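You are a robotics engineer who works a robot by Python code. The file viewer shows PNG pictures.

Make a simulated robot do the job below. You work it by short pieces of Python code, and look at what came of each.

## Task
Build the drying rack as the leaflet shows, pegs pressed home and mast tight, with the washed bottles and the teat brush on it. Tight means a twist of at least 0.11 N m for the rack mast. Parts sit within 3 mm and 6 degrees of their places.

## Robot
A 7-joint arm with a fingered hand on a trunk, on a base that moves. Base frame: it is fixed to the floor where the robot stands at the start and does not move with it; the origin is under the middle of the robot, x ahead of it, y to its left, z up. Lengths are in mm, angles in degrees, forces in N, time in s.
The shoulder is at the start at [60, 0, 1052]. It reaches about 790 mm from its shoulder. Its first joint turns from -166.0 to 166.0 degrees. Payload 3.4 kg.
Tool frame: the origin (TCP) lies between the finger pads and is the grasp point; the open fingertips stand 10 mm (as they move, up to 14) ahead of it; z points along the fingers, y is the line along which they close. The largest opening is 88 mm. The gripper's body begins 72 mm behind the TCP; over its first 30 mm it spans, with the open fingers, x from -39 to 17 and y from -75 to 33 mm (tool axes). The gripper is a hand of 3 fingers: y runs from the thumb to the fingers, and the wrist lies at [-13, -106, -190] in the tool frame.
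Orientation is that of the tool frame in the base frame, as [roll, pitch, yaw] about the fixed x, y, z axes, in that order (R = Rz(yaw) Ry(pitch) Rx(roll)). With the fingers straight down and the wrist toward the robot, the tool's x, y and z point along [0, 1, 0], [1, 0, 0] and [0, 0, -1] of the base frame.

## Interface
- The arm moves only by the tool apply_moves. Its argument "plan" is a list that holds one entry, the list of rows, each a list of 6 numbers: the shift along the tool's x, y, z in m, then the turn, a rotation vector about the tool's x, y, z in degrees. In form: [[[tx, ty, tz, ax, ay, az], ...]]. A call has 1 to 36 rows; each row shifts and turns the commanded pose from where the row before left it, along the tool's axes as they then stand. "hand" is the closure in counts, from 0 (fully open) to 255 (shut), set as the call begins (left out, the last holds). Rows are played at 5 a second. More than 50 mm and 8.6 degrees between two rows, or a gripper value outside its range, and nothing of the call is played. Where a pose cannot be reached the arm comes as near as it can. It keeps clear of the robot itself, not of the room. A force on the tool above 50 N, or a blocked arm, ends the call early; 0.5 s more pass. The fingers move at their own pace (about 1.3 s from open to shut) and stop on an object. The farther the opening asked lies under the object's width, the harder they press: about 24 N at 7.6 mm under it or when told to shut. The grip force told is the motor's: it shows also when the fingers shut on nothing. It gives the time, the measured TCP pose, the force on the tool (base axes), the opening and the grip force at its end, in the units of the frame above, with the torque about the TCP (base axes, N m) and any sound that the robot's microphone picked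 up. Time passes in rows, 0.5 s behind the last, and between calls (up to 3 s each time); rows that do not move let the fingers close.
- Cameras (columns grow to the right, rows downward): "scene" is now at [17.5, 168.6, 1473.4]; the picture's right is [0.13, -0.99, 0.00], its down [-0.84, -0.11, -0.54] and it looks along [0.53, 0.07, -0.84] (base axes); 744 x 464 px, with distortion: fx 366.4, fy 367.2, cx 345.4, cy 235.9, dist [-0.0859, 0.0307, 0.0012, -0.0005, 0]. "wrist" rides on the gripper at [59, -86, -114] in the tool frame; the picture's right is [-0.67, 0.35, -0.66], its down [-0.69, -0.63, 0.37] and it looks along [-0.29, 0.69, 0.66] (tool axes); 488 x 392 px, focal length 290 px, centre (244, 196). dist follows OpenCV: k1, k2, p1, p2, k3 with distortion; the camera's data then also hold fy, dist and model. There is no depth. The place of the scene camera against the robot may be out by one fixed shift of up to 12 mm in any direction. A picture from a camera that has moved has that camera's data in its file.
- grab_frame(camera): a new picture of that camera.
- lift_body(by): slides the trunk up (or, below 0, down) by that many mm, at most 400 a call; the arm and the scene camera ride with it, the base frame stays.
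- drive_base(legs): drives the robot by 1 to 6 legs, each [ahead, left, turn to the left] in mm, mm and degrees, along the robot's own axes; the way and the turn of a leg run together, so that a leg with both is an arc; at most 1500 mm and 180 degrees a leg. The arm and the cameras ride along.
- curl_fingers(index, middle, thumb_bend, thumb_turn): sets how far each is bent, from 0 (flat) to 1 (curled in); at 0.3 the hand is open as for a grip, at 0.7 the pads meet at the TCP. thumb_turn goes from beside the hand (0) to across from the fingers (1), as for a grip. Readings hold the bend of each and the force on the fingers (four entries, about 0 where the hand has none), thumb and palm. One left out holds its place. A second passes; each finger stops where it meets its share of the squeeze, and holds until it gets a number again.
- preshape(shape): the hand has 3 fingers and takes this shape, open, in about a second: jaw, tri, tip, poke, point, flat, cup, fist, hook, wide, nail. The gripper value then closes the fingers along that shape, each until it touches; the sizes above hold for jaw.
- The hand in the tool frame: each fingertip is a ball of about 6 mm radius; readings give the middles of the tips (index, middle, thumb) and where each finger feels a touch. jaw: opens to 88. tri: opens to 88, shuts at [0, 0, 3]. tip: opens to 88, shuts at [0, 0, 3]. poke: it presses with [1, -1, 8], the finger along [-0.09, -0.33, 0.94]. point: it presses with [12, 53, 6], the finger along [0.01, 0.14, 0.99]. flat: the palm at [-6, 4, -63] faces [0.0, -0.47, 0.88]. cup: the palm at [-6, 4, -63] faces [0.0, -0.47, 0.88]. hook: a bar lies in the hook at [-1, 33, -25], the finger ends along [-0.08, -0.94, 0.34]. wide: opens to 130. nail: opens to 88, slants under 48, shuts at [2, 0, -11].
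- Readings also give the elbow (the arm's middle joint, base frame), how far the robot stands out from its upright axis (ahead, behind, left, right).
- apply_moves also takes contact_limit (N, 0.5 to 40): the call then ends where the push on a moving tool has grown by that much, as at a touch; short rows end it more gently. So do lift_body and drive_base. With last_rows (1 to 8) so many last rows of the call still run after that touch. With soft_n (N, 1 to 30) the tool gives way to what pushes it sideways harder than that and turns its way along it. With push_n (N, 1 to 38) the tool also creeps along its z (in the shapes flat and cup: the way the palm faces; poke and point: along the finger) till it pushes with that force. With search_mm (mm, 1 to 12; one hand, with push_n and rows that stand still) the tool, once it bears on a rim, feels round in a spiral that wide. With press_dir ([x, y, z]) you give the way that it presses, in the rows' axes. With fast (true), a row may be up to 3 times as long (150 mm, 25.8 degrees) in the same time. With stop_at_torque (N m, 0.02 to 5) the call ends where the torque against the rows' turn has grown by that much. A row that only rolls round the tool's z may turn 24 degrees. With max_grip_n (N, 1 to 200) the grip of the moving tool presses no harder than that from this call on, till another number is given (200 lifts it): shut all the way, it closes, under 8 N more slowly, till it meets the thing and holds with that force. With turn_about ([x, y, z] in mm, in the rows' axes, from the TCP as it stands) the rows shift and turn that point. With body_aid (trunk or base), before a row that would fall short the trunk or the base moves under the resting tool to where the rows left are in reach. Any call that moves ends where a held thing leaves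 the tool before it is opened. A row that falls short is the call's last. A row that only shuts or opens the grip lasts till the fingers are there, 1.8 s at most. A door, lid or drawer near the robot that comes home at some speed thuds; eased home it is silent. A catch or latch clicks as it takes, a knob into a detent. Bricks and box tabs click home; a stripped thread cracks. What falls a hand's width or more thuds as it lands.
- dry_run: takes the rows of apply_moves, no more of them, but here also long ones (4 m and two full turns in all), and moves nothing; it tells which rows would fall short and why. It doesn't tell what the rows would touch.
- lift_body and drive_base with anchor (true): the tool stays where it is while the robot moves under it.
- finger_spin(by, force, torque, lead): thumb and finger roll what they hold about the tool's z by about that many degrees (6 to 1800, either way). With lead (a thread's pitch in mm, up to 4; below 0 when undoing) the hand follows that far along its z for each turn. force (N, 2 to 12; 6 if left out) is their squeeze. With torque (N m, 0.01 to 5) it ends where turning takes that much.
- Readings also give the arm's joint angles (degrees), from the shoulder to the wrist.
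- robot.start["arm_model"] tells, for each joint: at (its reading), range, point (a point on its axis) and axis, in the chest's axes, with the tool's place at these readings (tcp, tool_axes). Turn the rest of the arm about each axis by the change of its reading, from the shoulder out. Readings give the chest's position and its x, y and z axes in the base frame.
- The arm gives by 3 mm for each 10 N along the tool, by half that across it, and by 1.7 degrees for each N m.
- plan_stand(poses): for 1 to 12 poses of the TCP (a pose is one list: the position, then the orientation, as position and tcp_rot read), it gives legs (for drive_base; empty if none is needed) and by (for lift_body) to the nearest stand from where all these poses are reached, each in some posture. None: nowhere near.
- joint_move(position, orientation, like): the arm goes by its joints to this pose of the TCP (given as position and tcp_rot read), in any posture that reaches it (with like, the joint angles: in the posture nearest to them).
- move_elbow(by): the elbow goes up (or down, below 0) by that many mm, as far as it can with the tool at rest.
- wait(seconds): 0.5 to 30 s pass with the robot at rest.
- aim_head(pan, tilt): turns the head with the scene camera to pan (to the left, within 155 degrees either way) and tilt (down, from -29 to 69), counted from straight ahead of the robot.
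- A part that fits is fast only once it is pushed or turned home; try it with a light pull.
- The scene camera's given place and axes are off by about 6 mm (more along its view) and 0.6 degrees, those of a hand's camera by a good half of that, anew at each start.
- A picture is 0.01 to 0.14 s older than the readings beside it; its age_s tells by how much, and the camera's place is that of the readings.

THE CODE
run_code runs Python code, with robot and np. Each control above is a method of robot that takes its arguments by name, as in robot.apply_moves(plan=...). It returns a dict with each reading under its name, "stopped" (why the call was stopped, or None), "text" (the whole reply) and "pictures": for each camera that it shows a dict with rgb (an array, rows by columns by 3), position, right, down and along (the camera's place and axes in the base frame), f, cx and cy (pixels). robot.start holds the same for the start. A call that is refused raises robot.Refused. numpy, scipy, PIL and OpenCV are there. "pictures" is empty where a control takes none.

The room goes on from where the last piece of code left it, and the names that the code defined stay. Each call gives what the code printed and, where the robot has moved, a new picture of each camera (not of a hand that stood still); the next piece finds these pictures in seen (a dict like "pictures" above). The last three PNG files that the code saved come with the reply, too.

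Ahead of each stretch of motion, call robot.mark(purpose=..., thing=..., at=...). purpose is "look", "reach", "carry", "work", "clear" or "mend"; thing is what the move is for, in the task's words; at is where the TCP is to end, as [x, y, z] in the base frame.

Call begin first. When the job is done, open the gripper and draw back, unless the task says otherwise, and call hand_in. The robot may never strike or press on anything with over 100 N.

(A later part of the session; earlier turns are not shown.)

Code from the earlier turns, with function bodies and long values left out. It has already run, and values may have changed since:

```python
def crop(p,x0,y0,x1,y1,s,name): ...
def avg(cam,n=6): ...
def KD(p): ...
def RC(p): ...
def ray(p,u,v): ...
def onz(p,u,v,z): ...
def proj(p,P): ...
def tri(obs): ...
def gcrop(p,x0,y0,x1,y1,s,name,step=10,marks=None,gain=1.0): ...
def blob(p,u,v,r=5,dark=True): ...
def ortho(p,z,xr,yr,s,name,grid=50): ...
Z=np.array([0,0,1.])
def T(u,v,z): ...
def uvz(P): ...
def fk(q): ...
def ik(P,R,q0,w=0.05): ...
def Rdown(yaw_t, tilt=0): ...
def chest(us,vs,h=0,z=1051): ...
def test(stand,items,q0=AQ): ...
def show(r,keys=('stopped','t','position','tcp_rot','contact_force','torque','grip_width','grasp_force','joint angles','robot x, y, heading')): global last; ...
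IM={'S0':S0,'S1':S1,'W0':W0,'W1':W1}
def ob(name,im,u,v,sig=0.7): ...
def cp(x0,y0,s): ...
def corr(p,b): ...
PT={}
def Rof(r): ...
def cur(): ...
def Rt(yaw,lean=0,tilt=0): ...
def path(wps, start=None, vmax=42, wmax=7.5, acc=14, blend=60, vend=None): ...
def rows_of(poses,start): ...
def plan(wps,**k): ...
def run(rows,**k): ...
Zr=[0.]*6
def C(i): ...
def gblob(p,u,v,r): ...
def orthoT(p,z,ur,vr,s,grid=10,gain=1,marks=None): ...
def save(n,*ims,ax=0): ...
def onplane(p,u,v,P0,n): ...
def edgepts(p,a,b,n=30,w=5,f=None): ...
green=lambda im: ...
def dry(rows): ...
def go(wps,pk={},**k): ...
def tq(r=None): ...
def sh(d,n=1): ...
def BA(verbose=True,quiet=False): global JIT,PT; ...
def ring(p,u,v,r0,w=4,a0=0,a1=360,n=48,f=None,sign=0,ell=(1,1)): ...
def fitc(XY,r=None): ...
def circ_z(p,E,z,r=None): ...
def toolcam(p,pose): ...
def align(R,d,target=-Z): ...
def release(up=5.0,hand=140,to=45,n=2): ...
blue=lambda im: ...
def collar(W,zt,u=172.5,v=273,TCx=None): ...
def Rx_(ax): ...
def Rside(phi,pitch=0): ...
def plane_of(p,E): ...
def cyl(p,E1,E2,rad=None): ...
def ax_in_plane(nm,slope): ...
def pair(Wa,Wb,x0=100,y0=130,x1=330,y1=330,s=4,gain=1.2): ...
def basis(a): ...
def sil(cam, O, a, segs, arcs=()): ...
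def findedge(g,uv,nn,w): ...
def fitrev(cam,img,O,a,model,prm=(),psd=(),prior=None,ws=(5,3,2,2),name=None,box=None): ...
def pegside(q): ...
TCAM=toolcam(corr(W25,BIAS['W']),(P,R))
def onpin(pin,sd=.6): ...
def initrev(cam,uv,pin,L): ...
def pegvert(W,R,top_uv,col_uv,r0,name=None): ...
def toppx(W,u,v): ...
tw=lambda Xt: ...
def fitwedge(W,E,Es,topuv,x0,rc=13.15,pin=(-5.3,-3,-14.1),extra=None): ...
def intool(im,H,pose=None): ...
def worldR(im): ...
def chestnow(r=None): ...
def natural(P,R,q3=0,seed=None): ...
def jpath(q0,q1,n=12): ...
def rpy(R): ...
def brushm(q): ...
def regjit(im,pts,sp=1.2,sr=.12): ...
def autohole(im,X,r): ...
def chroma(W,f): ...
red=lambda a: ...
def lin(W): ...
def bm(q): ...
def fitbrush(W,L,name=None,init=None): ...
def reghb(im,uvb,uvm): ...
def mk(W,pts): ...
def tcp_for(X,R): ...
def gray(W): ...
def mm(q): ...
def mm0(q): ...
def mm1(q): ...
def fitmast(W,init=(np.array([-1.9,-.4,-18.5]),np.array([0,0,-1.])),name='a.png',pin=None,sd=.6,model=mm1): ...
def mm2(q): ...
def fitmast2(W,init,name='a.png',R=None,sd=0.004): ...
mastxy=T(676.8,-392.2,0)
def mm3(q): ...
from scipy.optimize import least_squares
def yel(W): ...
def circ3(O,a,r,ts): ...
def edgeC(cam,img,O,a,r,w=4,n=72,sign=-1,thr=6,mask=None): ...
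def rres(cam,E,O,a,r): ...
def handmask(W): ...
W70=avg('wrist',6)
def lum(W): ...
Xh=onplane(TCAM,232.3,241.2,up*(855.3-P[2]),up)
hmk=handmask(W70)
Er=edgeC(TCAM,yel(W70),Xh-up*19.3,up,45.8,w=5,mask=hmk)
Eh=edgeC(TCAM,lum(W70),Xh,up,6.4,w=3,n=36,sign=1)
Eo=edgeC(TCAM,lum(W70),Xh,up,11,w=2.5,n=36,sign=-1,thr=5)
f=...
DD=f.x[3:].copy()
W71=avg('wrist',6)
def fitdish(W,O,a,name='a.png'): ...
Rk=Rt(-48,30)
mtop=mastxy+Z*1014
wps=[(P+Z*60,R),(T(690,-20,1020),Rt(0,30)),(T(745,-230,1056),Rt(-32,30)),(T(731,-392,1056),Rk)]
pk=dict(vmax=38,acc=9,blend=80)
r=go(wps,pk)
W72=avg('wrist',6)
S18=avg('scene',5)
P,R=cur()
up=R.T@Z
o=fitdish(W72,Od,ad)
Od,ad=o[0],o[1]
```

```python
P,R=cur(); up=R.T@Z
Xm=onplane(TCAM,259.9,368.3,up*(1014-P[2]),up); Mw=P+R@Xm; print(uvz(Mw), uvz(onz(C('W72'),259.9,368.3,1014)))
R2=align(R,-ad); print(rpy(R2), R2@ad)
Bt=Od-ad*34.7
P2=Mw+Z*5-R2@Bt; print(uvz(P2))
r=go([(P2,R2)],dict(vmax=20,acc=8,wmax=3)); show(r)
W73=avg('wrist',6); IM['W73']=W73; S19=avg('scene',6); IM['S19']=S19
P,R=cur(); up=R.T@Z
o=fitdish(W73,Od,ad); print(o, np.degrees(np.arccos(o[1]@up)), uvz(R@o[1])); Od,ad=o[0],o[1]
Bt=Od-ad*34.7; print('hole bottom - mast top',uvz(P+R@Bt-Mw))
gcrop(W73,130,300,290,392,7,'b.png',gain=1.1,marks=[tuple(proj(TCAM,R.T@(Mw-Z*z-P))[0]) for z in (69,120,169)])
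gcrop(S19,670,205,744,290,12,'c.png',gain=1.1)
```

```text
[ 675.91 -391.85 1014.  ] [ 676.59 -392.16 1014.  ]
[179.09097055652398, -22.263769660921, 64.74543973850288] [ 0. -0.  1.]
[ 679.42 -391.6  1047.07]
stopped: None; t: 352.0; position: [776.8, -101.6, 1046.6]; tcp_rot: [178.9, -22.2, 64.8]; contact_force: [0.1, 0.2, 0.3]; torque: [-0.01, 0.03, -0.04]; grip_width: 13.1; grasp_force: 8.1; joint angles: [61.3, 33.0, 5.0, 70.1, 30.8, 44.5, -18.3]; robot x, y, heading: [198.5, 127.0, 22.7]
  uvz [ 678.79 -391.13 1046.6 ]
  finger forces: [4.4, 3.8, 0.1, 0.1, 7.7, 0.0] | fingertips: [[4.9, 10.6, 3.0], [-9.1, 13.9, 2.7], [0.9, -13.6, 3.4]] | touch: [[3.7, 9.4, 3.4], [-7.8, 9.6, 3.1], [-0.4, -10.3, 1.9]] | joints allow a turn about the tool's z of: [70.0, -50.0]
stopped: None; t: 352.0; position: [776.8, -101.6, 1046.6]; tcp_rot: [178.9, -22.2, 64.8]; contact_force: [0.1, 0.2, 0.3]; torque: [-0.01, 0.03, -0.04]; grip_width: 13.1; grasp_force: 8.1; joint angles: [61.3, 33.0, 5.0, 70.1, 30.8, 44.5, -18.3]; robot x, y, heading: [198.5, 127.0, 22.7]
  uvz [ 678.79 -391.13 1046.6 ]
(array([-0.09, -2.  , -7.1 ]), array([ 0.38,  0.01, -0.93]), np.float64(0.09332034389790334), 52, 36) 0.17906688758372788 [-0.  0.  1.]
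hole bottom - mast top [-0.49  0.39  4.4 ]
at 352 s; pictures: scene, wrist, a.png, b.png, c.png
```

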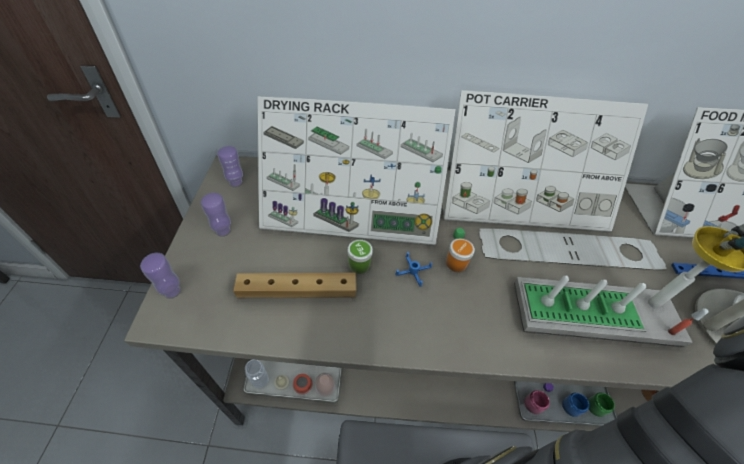

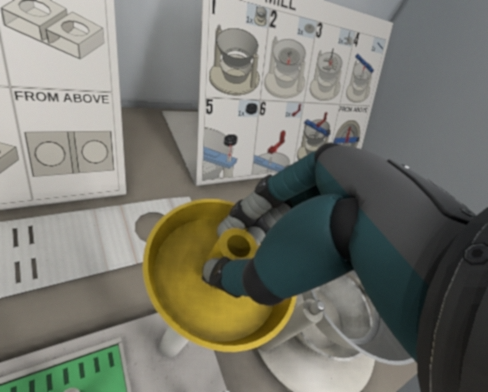

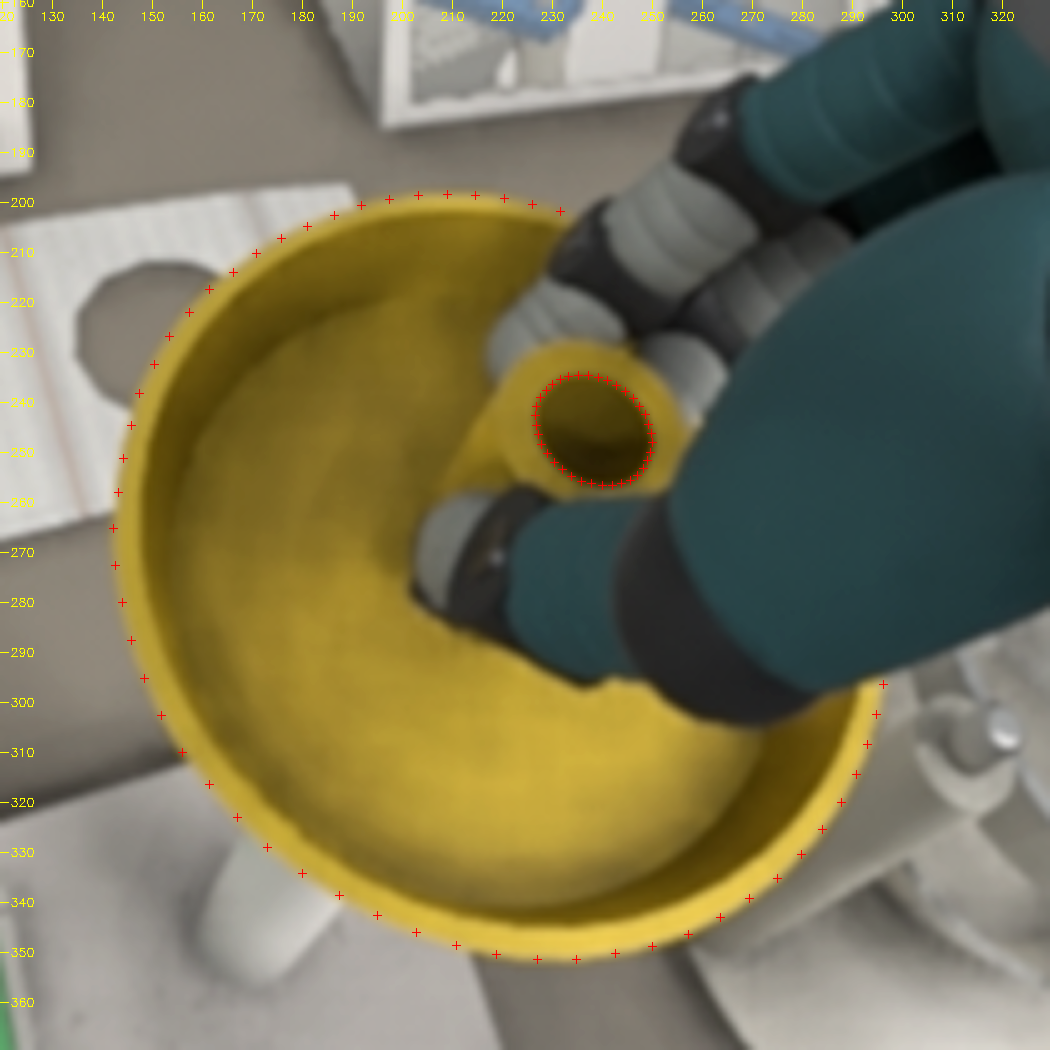

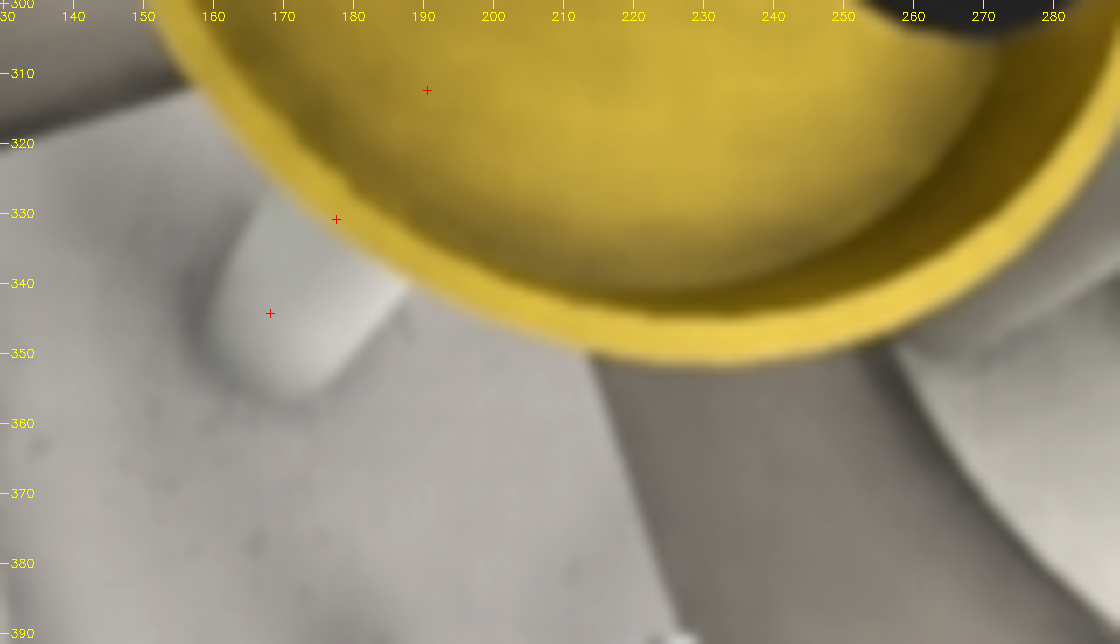

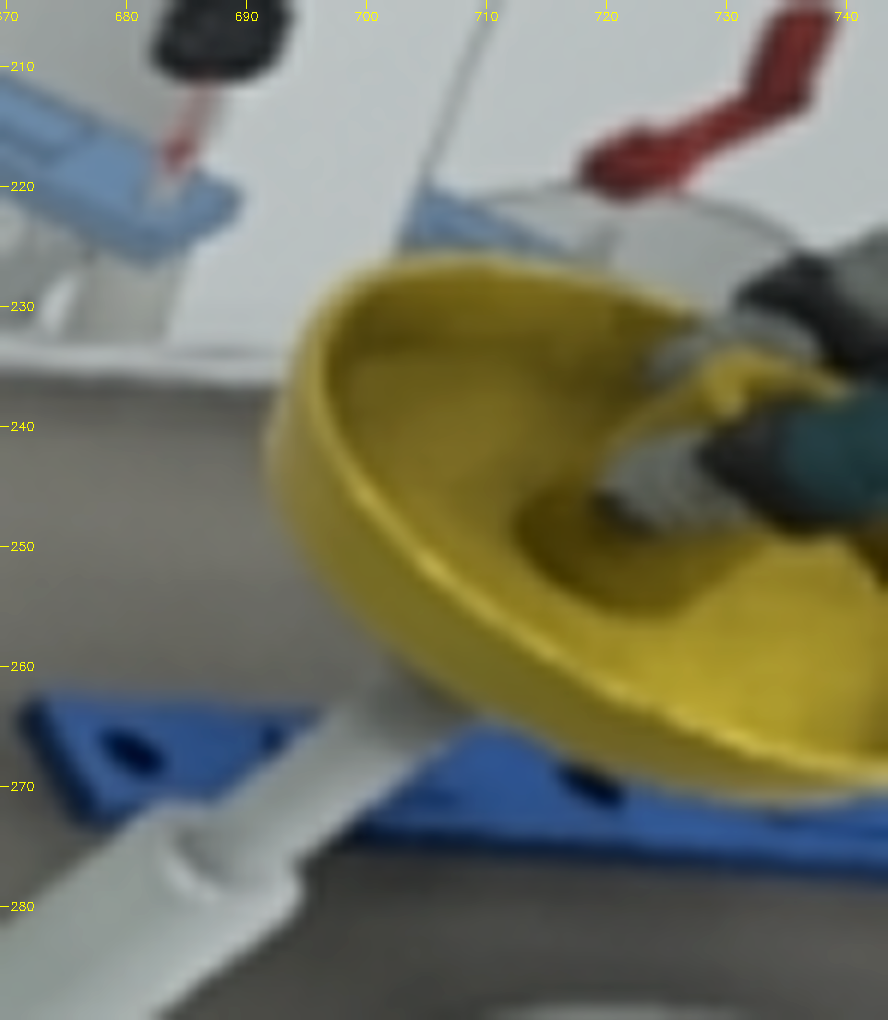

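```python
r=run(sh(T(.5,-.4,-2))+sh(-Z*12,5)+sh(-Z*64,13),contact_limit=3.5); show(r)
W74=avg('wrist',6); IM['W74']=W74
P,R=cur(); up=R.T@Z
o=fitdish(W74,Od,ad); print(o, np.degrees(np.arccos(o[1]@up)), uvz(R@o[1]))
print('hole bottom - mast top',uvz(P+R@(o[0]-o[1]*34.7)-Mw))
```

```text
stopped: stopped in row 19: the force on the tool changed by as much as was asked; the commanded pose now lies on the row's line, as far along as the tool got; t: 356.6; position: [778.6, -101.4, 974.9]; tcp_rot: [179.0, -22.2, 64.8]; contact_force: [-0.1, 0.5, 0.6]; torque: [0.02, 0.04, -0.01]; grip_width: 14.0; grasp_force: 10.6; joint angles: [63.7, 37.3, 8.4, 77.2, 35.1, 34.7, -26.7]; robot x, y, heading: [198.5, 127.0, 22.7]
  uvz [ 680.53 -391.64  974.9 ]
  finger forces: [5.8, 4.5, 0.0, 0.1, 9.1, 0.1] | fingertips: [[5.3, 9.4, 3.0], [-9.1, 13.1, 3.0], [0.4, -14.4, 3.6]] | touch: [[3.0, 7.6, 2.0], [-8.8, 10.1, 3.2], [-0.9, -10.2, 1.8]] | joints allow a turn about the tool's z of: [80.0, -60.0] | stopped in row 19: the force on the tool changed by as much as was asked; the commanded pose now lies on the row's line, as far along as the tool got
stopped: stopped in row 19: the force on the tool changed by as much as was asked; the commanded pose now lies on the row's line, as far along as the tool got; t: 356.6; position: [778.6, -101.4, 974.9]; tcp_rot: [179.0, -22.2, 64.8]; contact_force: [-0.1, 0.5, 0.6]; torque: [0.02, 0.04, -0.01]; grip_width: 14.0; grasp_force: 10.6; joint angles: [63.7, 37.3, 8.4, 77.2, 35.1, 34.7, -26.7]; robot x, y, heading: [198.5, 127.0, 22.7]
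  uvz [ 680.53 -391.64  974.9 ]
(array([-0.11, -2.51, -7.91]), array([ 0.4 ,  0.01, -0.92]), np.float64(0.1100296489949173), 52, 5) 1.3698710028542485 [0.01 0.02 1.  ]
hole bottom - mast top [  0.08  -0.58 -66.55]
at 357 s; pictures: scene, wrist, a.png
```

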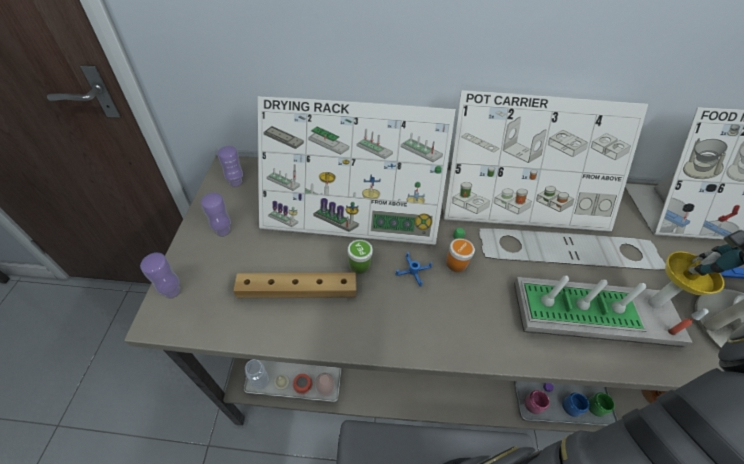

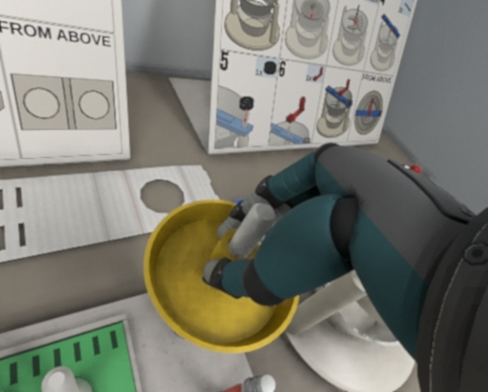

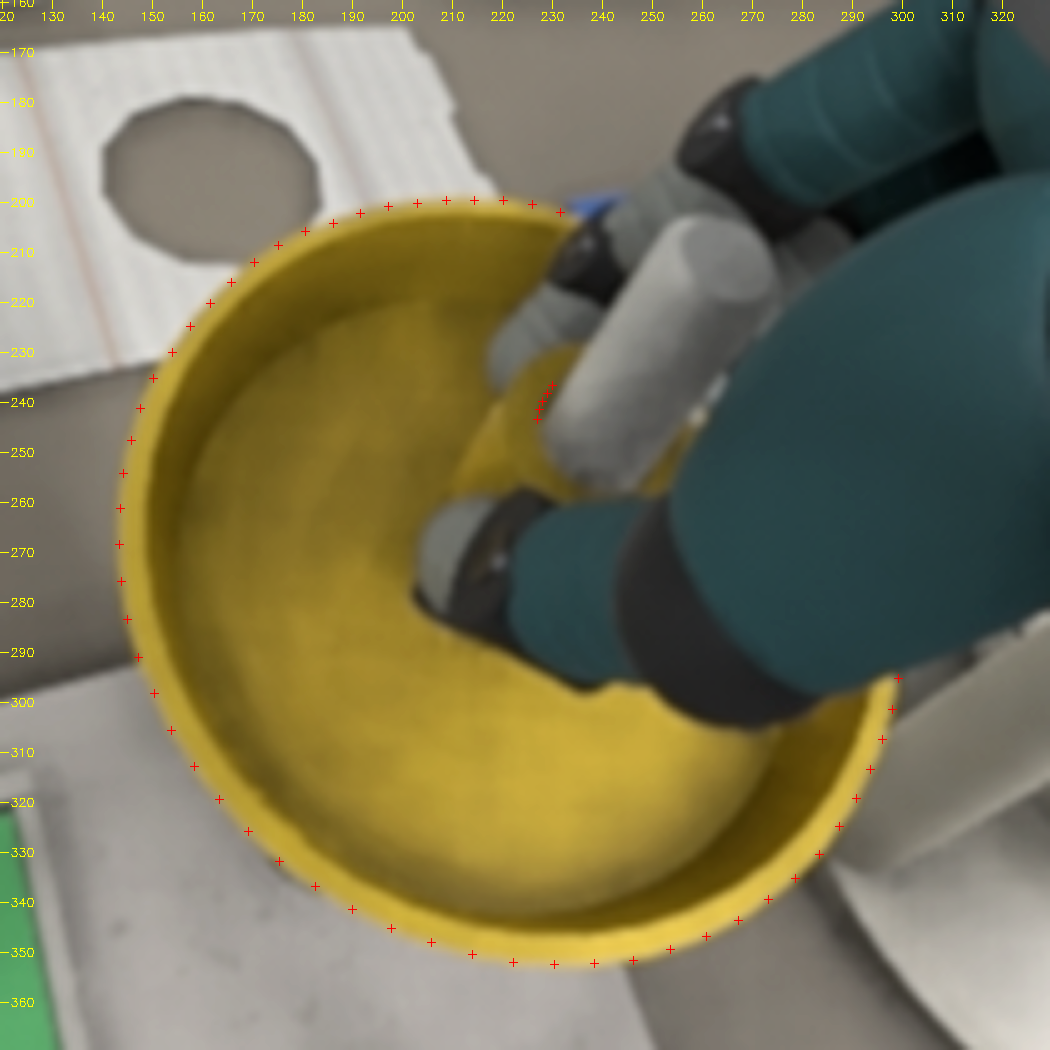

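```python
def protr(O,a,uv):
    ss=np.arange(0,50,.1); p=proj(TCAM,O+ss[:,None]*a); k=np.linalg.norm(p-uv,axis=1).argmin(); return ss[k],p[k]-uv
print(protr(o[0],up,np.array([264.6,211.])))
r=run([Zr]*3,push_n=5,press_dir=list(map(float,-up))); show(r)
W75=avg('wrist',6); IM['W75']=W75
pair(W74,W75,190,180,300,290,7)
```

```text
(np.float64(31.400000000000002), array([-0.42, -0.28]))
stopped: None; t: 357.6; position: [777.8, -102.2, 974.1]; tcp_rot: [178.9, -22.2, 64.8]; contact_force: [0.4, 1.4, 3.6]; torque: [0.01, 0.0, -0.04]; grip_width: 14.7; grasp_force: 12.1; joint angles: [63.9, 37.3, 8.5, 77.3, 35.2, 34.5, -27.0]; robot x, y, heading: [198.5, 127.0, 22.7]
  uvz [ 679.48 -392.07  974.1 ]
  mean force: [0.28, 0.42, 2.59] | finger forces: [6.9, 6.2, 0.0, 0.0, 10.6, 0.0] | fingertips: [[4.7, 11.6, 2.7], [-9.1, 13.1, 3.0], [1.0, -13.4, 3.0]] | touch: [[2.6, 8.5, 1.7], [-9.0, 9.6, 2.1], [0.0, -9.6, 1.7]] | joints allow a turn about the tool's z of: [80.0, -60.0]
stopped: None; t: 357.6; position: [777.8, -102.2, 974.1]; tcp_rot: [178.9, -22.2, 64.8]; contact_force: [0.4, 1.4, 3.6]; torque: [0.01, 0.0, -0.04]; grip_width: 14.7; grasp_force: 12.1; joint angles: [63.9, 37.3, 8.5, 77.3, 35.2, 34.5, -27.0]; robot x, y, heading: [198.5, 127.0, 22.7]
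  uvz [ 679.48 -392.07  974.1 ]
at 358 s; pictures: scene, wrist, a.png
```

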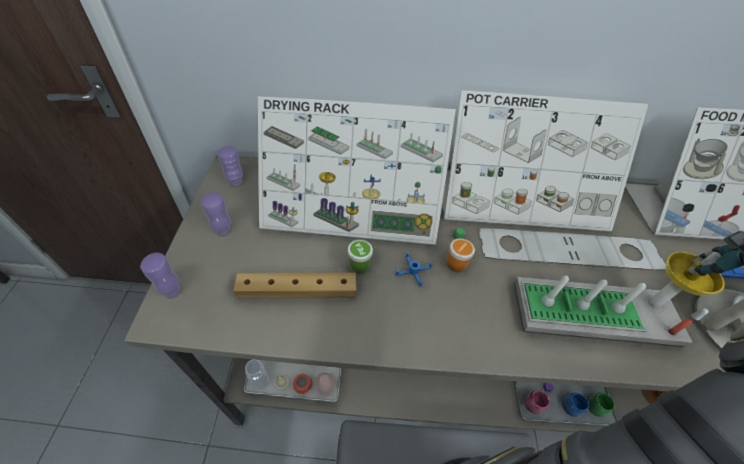

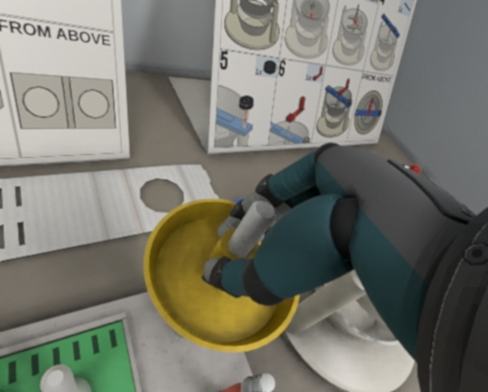

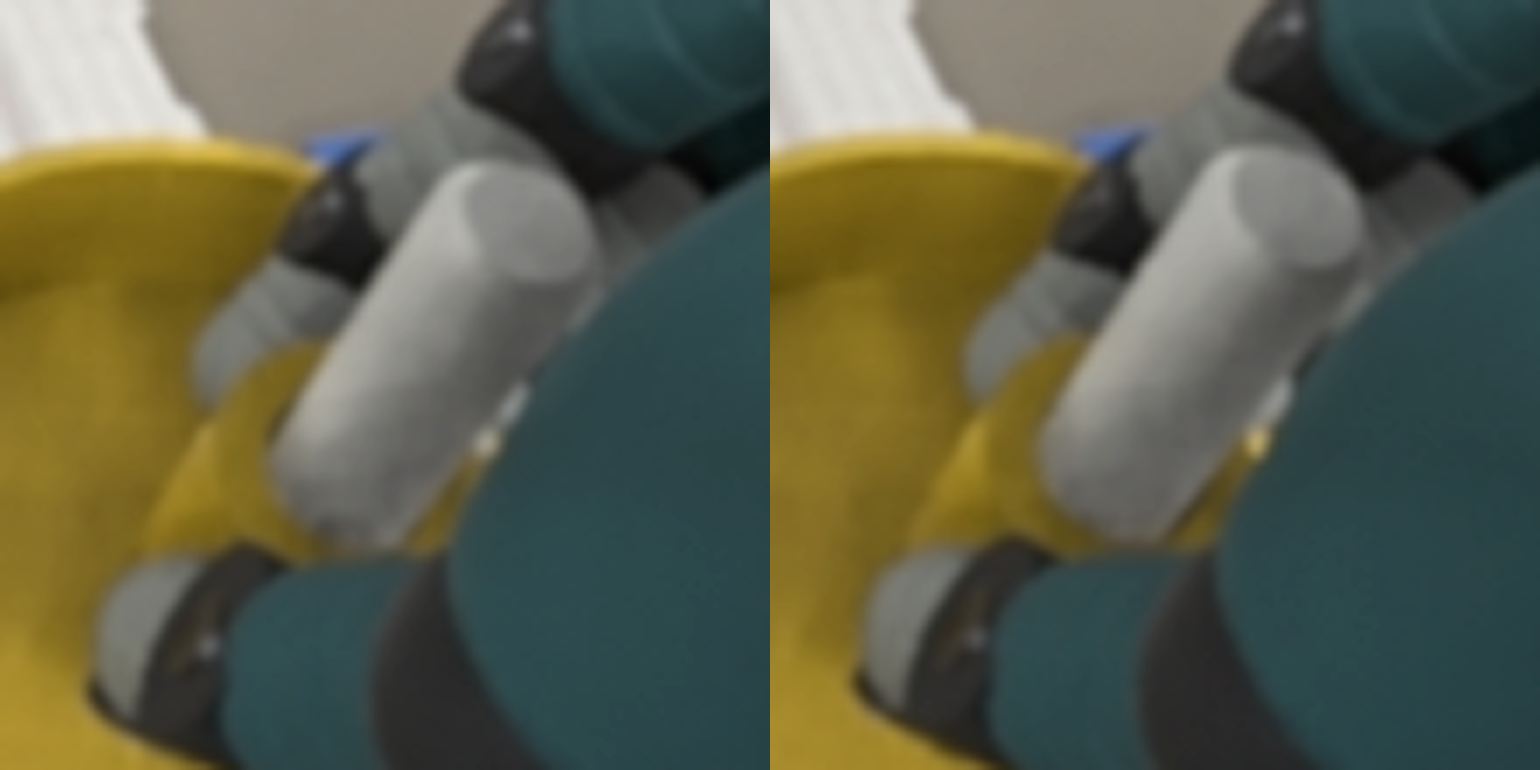

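```python
P,R=cur()
robot.mark(purpose="clear",thing="dish",at=list(map(float,P+Z*70)))
r=run([Zr]*2,hand=135,max_grip_n=200); show(r)
W76=avg('wrist',6); IM['W76']=W76; S20=avg('scene',6); IM['S20']=S20
P,R=cur(); up=R.T@Z
o=fitdish(W76,o[0],o[1]); print(o, np.degrees(np.arccos(o[1]@up)))
pair(W75,W76,190,180,300,290,7)
gcrop(S20,385,240,445,300,15,'b.png',gain=1.2,step=5)
```

```text
stopped: None; t: 359.4; position: [778.7, -101.6, 973.5]; tcp_rot: [179.0, -22.2, 64.8]; contact_force: [1.0, -0.1, 0.3]; torque: [-0.04, -0.01, -0.04]; grip_width: 40.2; grasp_force: 0.1; joint angles: [63.8, 37.5, 8.5, 77.3, 35.2, 34.4, -27.0]; robot x, y, heading: [198.5, 127.0, 22.7]
  uvz [ 680.54 -391.86  973.5 ]
  mean force: [0.14, 0.15, 0.99] | finger forces: [0.0, 0.0, 0.0, 0.1, 0.1, 0.1] | fingertips: [[4.6, 26.2, 3.1], [-9.3, 25.8, 2.5], [-0.6, -27.2, 3.0]] | joints allow a turn about the tool's z of: [80.0, -60.0]
stopped: None; t: 359.4; position: [778.7, -101.6, 973.5]; tcp_rot: [179.0, -22.2, 64.8]; contact_force: [1.0, -0.1, 0.3]; torque: [-0.04, -0.01, -0.04]; grip_width: 40.2; grasp_force: 0.1; joint angles: [63.8, 37.5, 8.5, 77.3, 35.2, 34.4, -27.0]; robot x, y, heading: [198.5, 127.0, 22.7]
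  uvz [ 680.54 -391.86  973.5 ]
(array([  0.17,  -2.92, -10.09]), array([ 0.38,  0.02, -0.92]), np.float64(0.12799684896985042), 50, 5) 0.2935549257410628
at 359 s; pictures: scene, wrist, a.png, b.png
```

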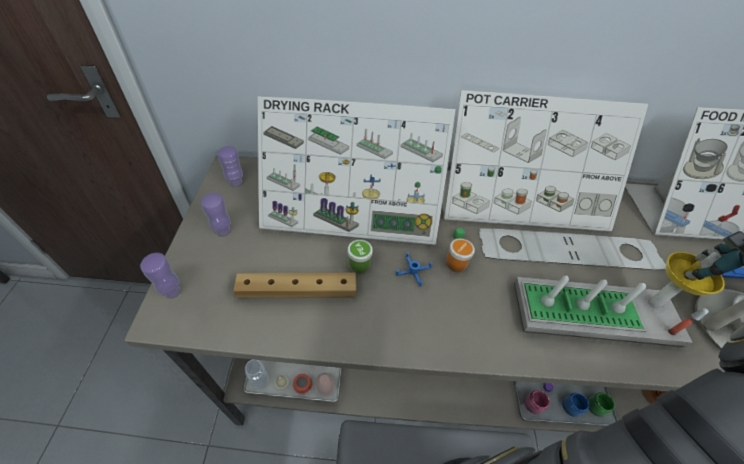

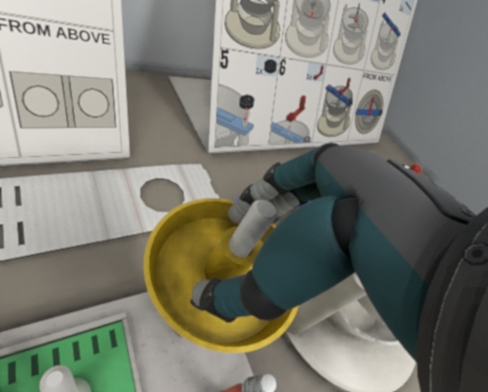

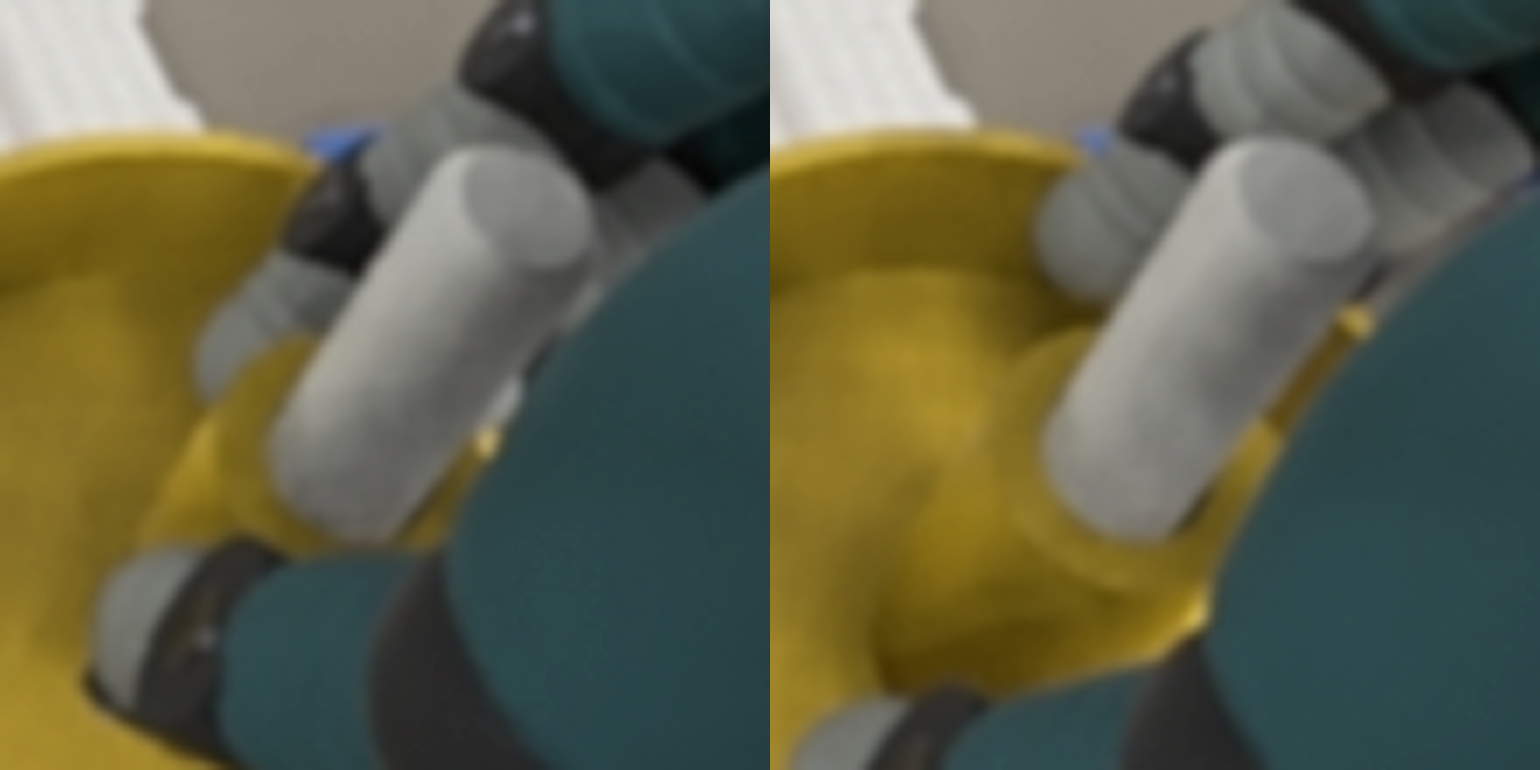

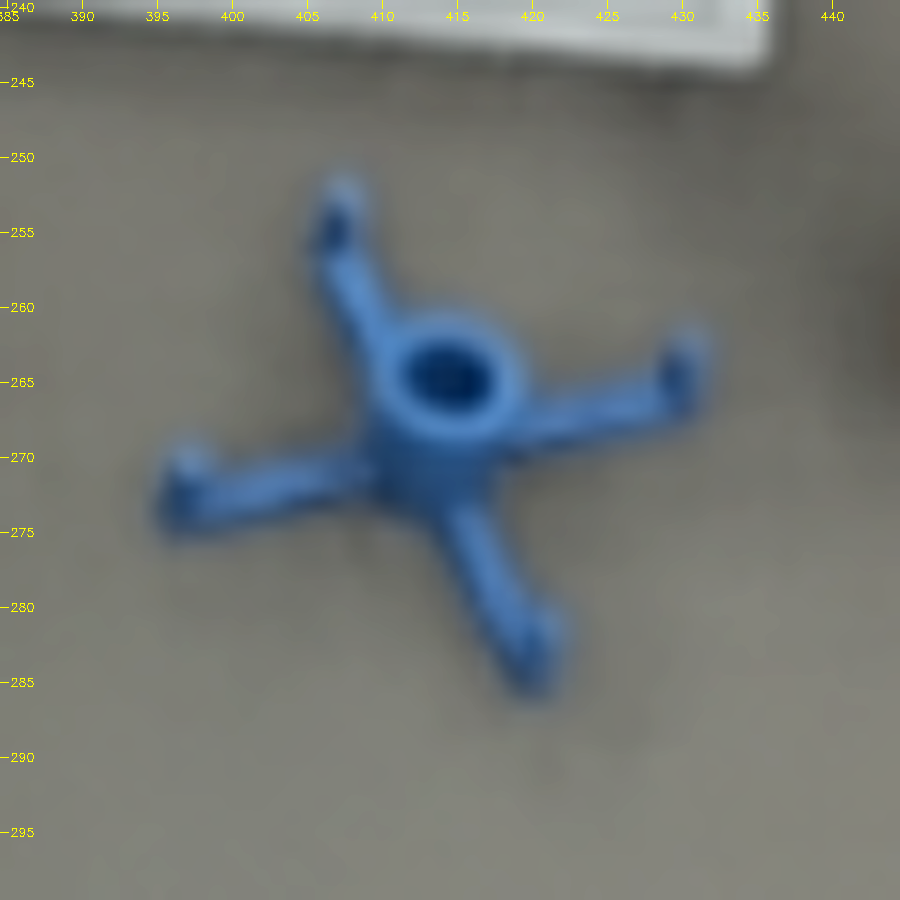

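```python
P,R=cur()
Rc=Rt(-17.5,0); AIMV=np.array([-1.8,-0.5,3.0])
crossP=T(735,100.5,834.3); Pc=crossP-Rc@AIMV
robot.mark(purpose="reach",thing="cross",at=list(map(float,Pc)))
wps=[(P+Z*78,Rt(-46,18)),(T(725,-150,1020),Rt(-30,6)),(T(735,75,930),Rc),(Pc+Z*36,Rc)]
pk=dict(blend=55)
r=go(wps,pk); show(r)
W77=avg('wrist',6); IM['W77']=W77; S21=avg('scene',5); IM['S21']=S21
c=C('W77')
gcrop(W77,110,200,270,350,7,'a.png',gain=1.2,marks=[tuple(proj(c,PT[k])[0]) for k in ('cross','crossF','crossL','crossB','crossR')])
gcrop(S21,630,230,744,330,9,'b.png',gain=1.2)
```

```text
stopped: None; t: 364.2; position: [641.0, 375.0, 871.6]; tcp_rot: [180.0, -0.2, 94.9]; contact_force: [-0.1, 1.0, -0.2]; torque: [0.0, -0.01, 0.02]; grip_width: 40.2; grasp_force: 0.1; joint angles: [-14.6, 22.1, -1.9, 119.1, -71.7, 18.1, 96.5]; robot x, y, heading: [198.5, 127.1, 22.7]
  uvz [735.71 101.15 871.6 ]
  finger forces: [0.0, 0.0, 0.0, 0.0, 0.1, 0.1] | fingertips: [[4.6, 26.2, 3.1], [-9.3, 25.8, 2.5], [-0.6, -27.2, 3.0]] | joints allow a turn about the tool's z of: [150.0, -20.0]
stopped: None; t: 364.2; position: [641.0, 375.0, 871.6]; tcp_rot: [180.0, -0.2, 94.9]; contact_force: [-0.1, 1.0, -0.2]; torque: [0.0, -0.01, 0.02]; grip_width: 40.2; grasp_force: 0.1; joint angles: [-14.6, 22.1, -1.9, 119.1, -71.7, 18.1, 96.5]; robot x, y, heading: [198.5, 127.1, 22.7]
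  uvz [735.71 101.15 871.6 ]
at 364 s; pictures: scene, wrist, a.png, b.png
```

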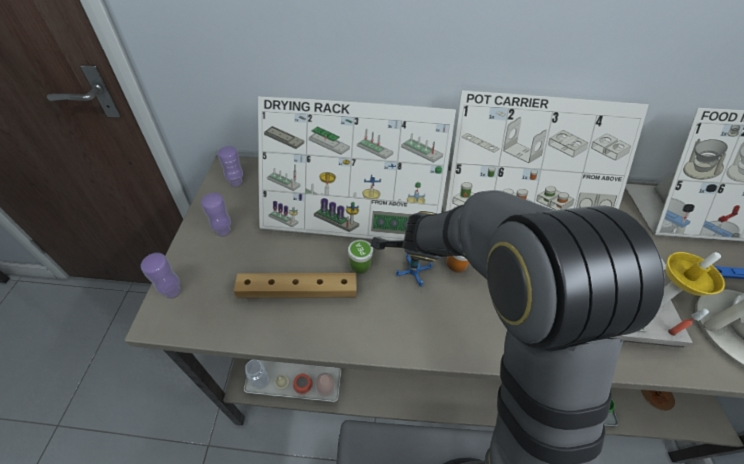

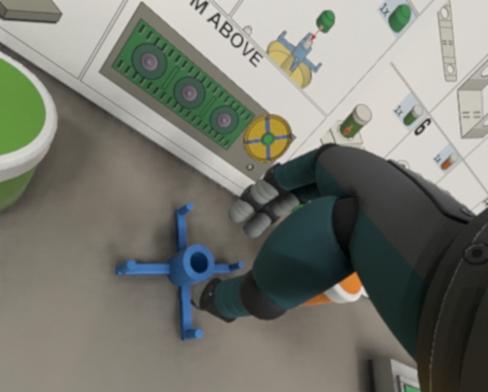

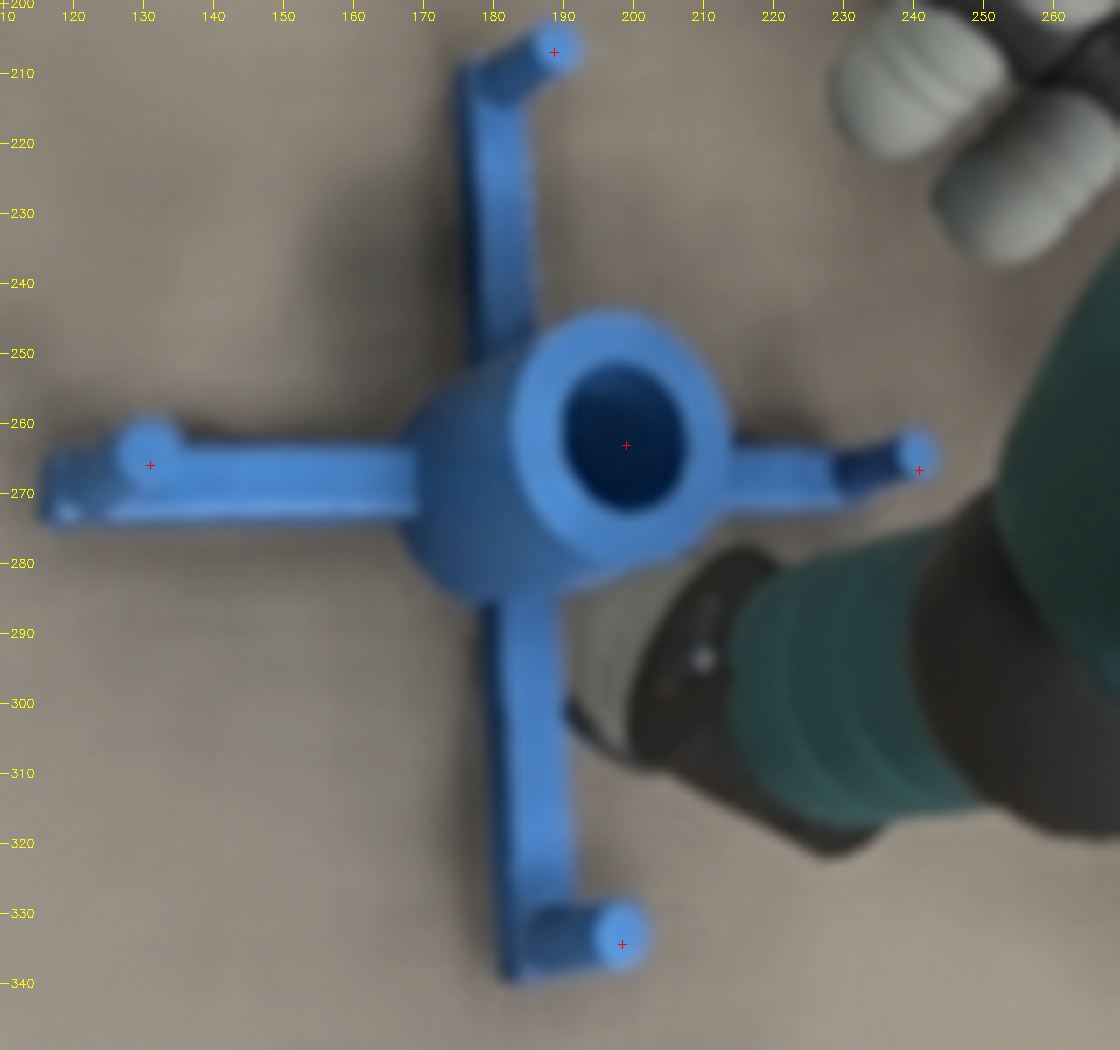

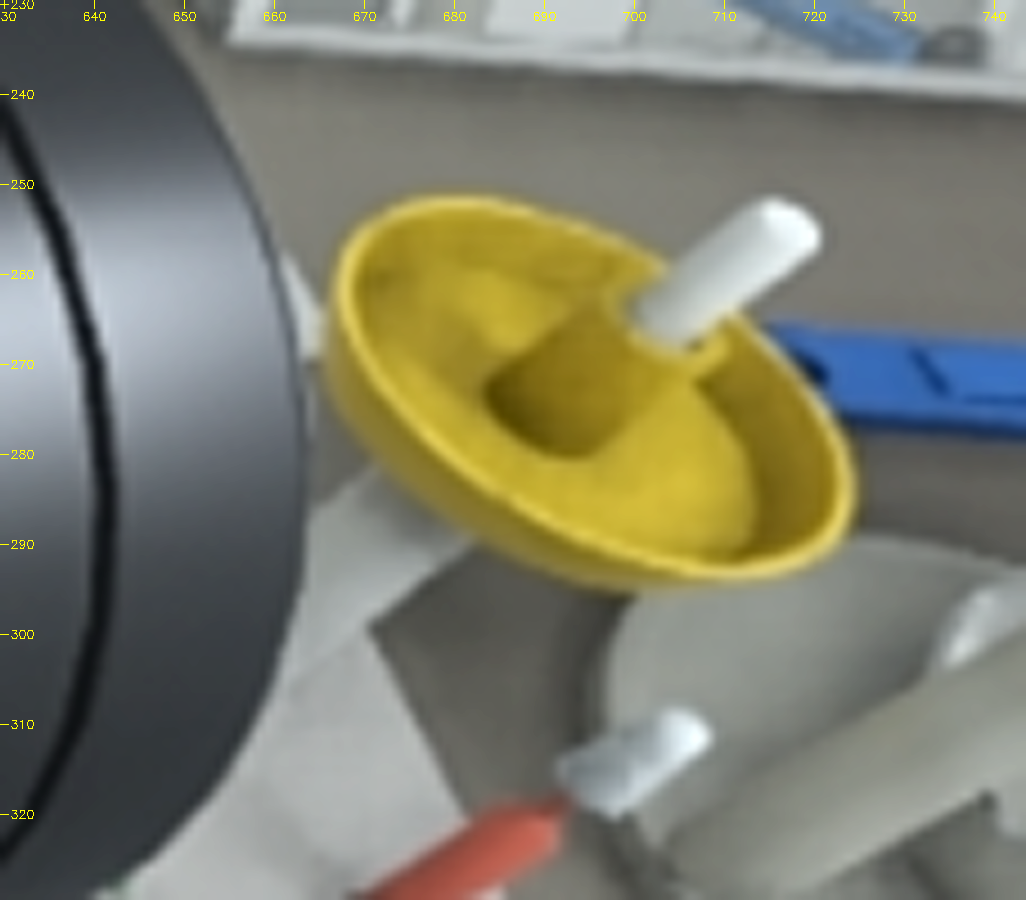

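```python
P,R=cur(); up=R.T@Z
hubuv=(198.8,262.2); tipuv=[(189.5,206.3),(131,264),(198.4,333),(240.5,264.5)]
Xh=onplane(TCAM,*hubuv,up*(840.6-P[2]),up)
Xt=np.array([onplane(TCAM,*q,up*(834.5-P[2]),up) for q in tipuv])
print(Xh,Xt,Xt.mean(0),np.linalg.norm(Xt-Xt.mean(0),axis=1))
wv=np.array([uvz(R@(x-Xt.mean(0))) for x in Xt]); print(np.degrees(np.arctan2(wv[:,1],wv[:,0])))
d=(Xh-up*6.3)-AIMV; print(d)
dv=up*(d@up); dl=d-dv
rows=[list((dl*.6+dv*.25)/1000)+[0,0,0],list((dl*.4+dv*.35)/1000)+[0,0,0],list(dv*.28/1000)+[0,0,0],list(dv*.12/1000)+[0,0,0]]
r=run(rows); show(r)
W78=avg('wrist',6); IM['W78']=W78
gcrop(W78,130,170,300,340,6,'a.png',gain=1.2,marks=[tuple(proj(TCAM,AIMV+up*6.3)[0])])
```

```text
[-0.87 -1.84 31.  ] [[ 22.44  29.06  37.18]
 [ 29.88 -25.28  37.2 ]
 [-24.52 -32.59  37.01]
 [-31.71  21.8   36.99]] [-0.98 -1.75 37.1 ] [38.7  38.8  38.8  38.72]
[  19.63  109.73 -160.25  -70.13]
[ 0.91 -1.34 34.3 ]
stopped: None; t: 365.4; position: [640.2, 375.6, 837.4]; tcp_rot: [180.0, -0.2, 94.9]; contact_force: [0.1, -1.5, -1.0]; torque: [0.01, 0.04, -0.02]; grip_width: 40.2; grasp_force: 0.1; joint angles: [-19.9, 27.6, -7.2, 119.2, -86.3, 15.4, 113.9]; robot x, y, heading: [198.5, 127.0, 22.7]
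  uvz [735.2  102.02 837.4 ]
  finger forces: [0.0, 0.1, 0.1, 0.0, 0.0, 0.0] | fingertips: [[4.6, 26.2, 3.1], [-9.3, 25.8, 2.5], [-0.6, -27.2, 3.0]] | joints allow a turn about the tool's z of: [150.0, -10.0]
stopped: None; t: 365.4; position: [640.2, 375.6, 837.4]; tcp_rot: [180.0, -0.2, 94.9]; contact_force: [0.1, -1.5, -1.0]; torque: [0.01, 0.04, -0.02]; grip_width: 40.2; grasp_force: 0.1; joint angles: [-19.9, 27.6, -7.2, 119.2, -86.3, 15.4, 113.9]; robot x, y, heading: [198.5, 127.0, 22.7]
  uvz [735.2  102.02 837.4 ]
at 365 s; pictures: scene, wrist, a.png
```

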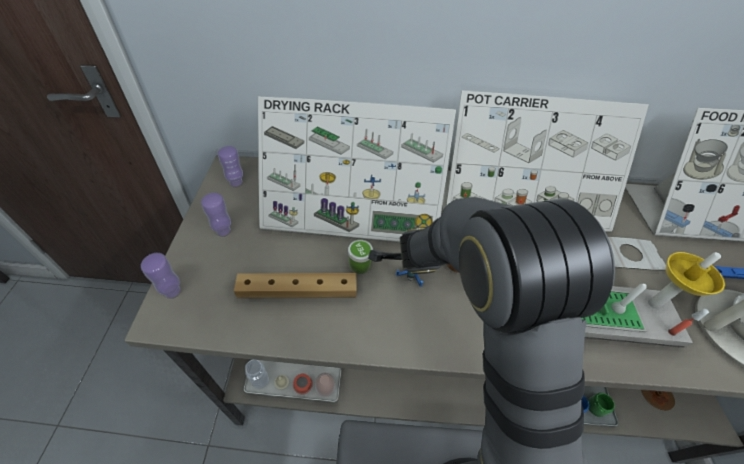

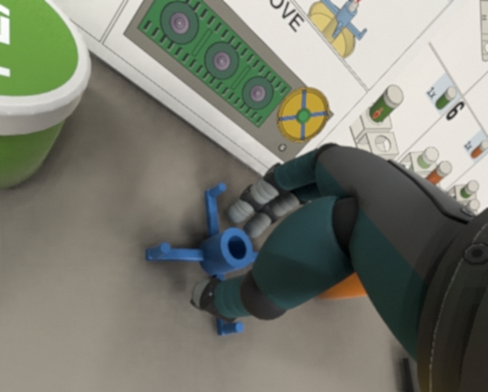

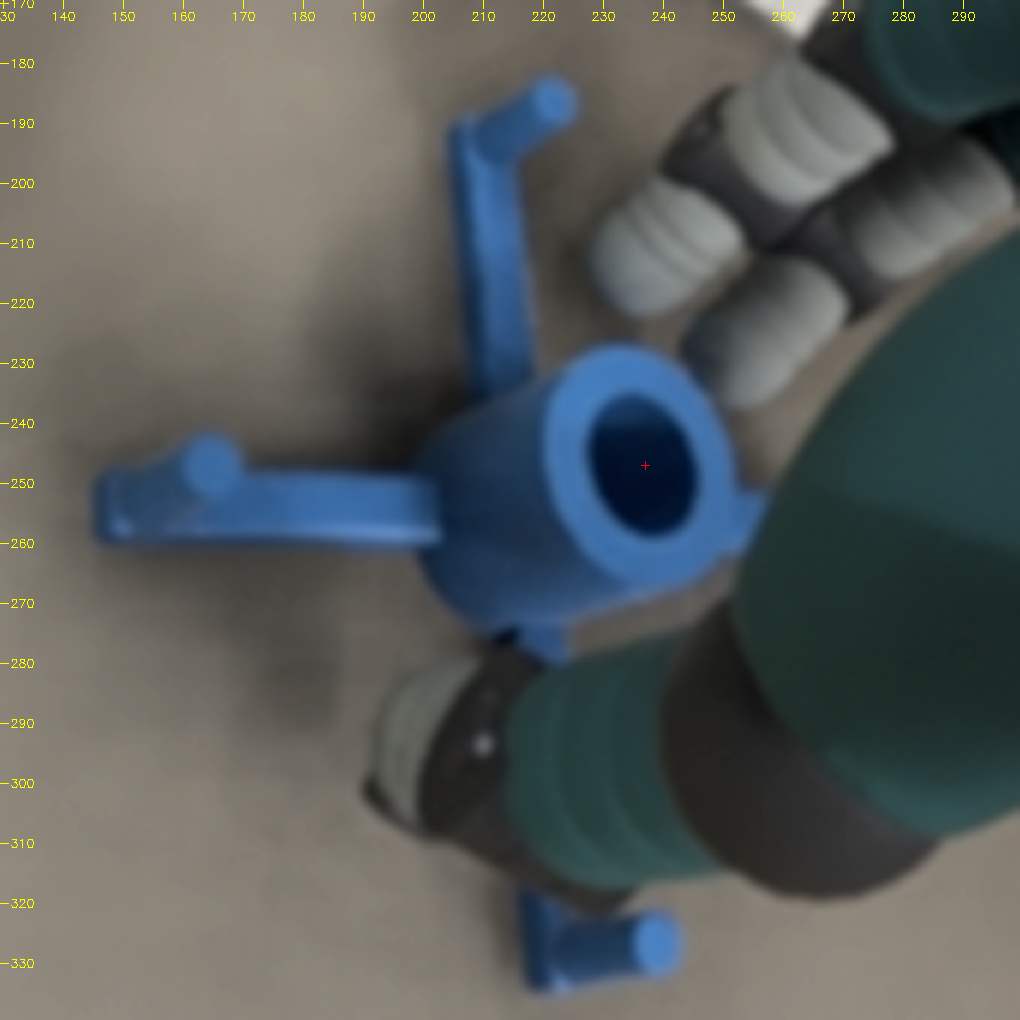

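```python
r=run([Zr]*2,hand=255,max_grip_n=10); show(r)
W79=avg('wrist',6); IM['W79']=W79
P,R=cur()
Rk=Rt(-17.5-66.4,0)
robot.mark(purpose="carry",thing="cross",at=list(map(float,mastxy+Z*998)))
Pk=mastxy+Z*(1014+25+13.7)-Rk@AIMV
wps=[(P+Z*95,R),(T(730,-120,1020),Rt(-45,0)),(T(700,-320,1056),Rt(-74,0)),(Pk,Rk)]
pk=dict(vmax=38,acc=9,blend=70)
rows=plan(wps,**pk); print(len(rows),dry(rows))
gcrop(W79,130,170,300,340,6,'a.png',gain=1.2,marks=[tuple(proj(TCAM,AIMV+up*6.3)[0])])
```

```text
stopped: None; t: 367.2; position: [640.2, 376.7, 836.8]; tcp_rot: [180.0, -0.2, 94.9]; contact_force: [-0.5, -0.2, 0.8]; torque: [0.02, -0.03, 0.02]; grip_width: 15.3; grasp_force: 9.5; joint angles: [-19.9, 27.8, -7.2, 119.0, -86.2, 15.3, 113.8]; robot x, y, heading: [198.5, 127.0, 22.7]
  uvz [735.62 103.03 836.8 ]
  mean force: [-0.02, -0.25, 0.11] | finger forces: [5.2, 2.8, 0.0, 0.0, 7.4, 0.0] | fingertips: [[5.0, 14.8, 3.6], [-9.6, 15.0, 2.7], [-0.3, -12.7, 1.6]] | touch: [[2.6, 11.8, 2.9], [-7.2, 11.3, 3.4], [-0.9, -9.2, 2.6]] | joints allow a turn about the tool's z of: [150.0, -10.0]
stopped: None; t: 367.2; position: [640.2, 376.7, 836.8]; tcp_rot: [180.0, -0.2, 94.9]; contact_force: [-0.5, -0.2, 0.8]; torque: [0.02, -0.03, 0.02]; grip_width: 15.3; grasp_force: 9.5; joint angles: [-19.9, 27.8, -7.2, 119.0, -86.2, 15.3, 113.8]; robot x, y, heading: [198.5, 127.0, 22.7]
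  uvz [735.62 103.03 836.8 ]
20 True
at 367 s; pictures: scene, wrist, a.png
```

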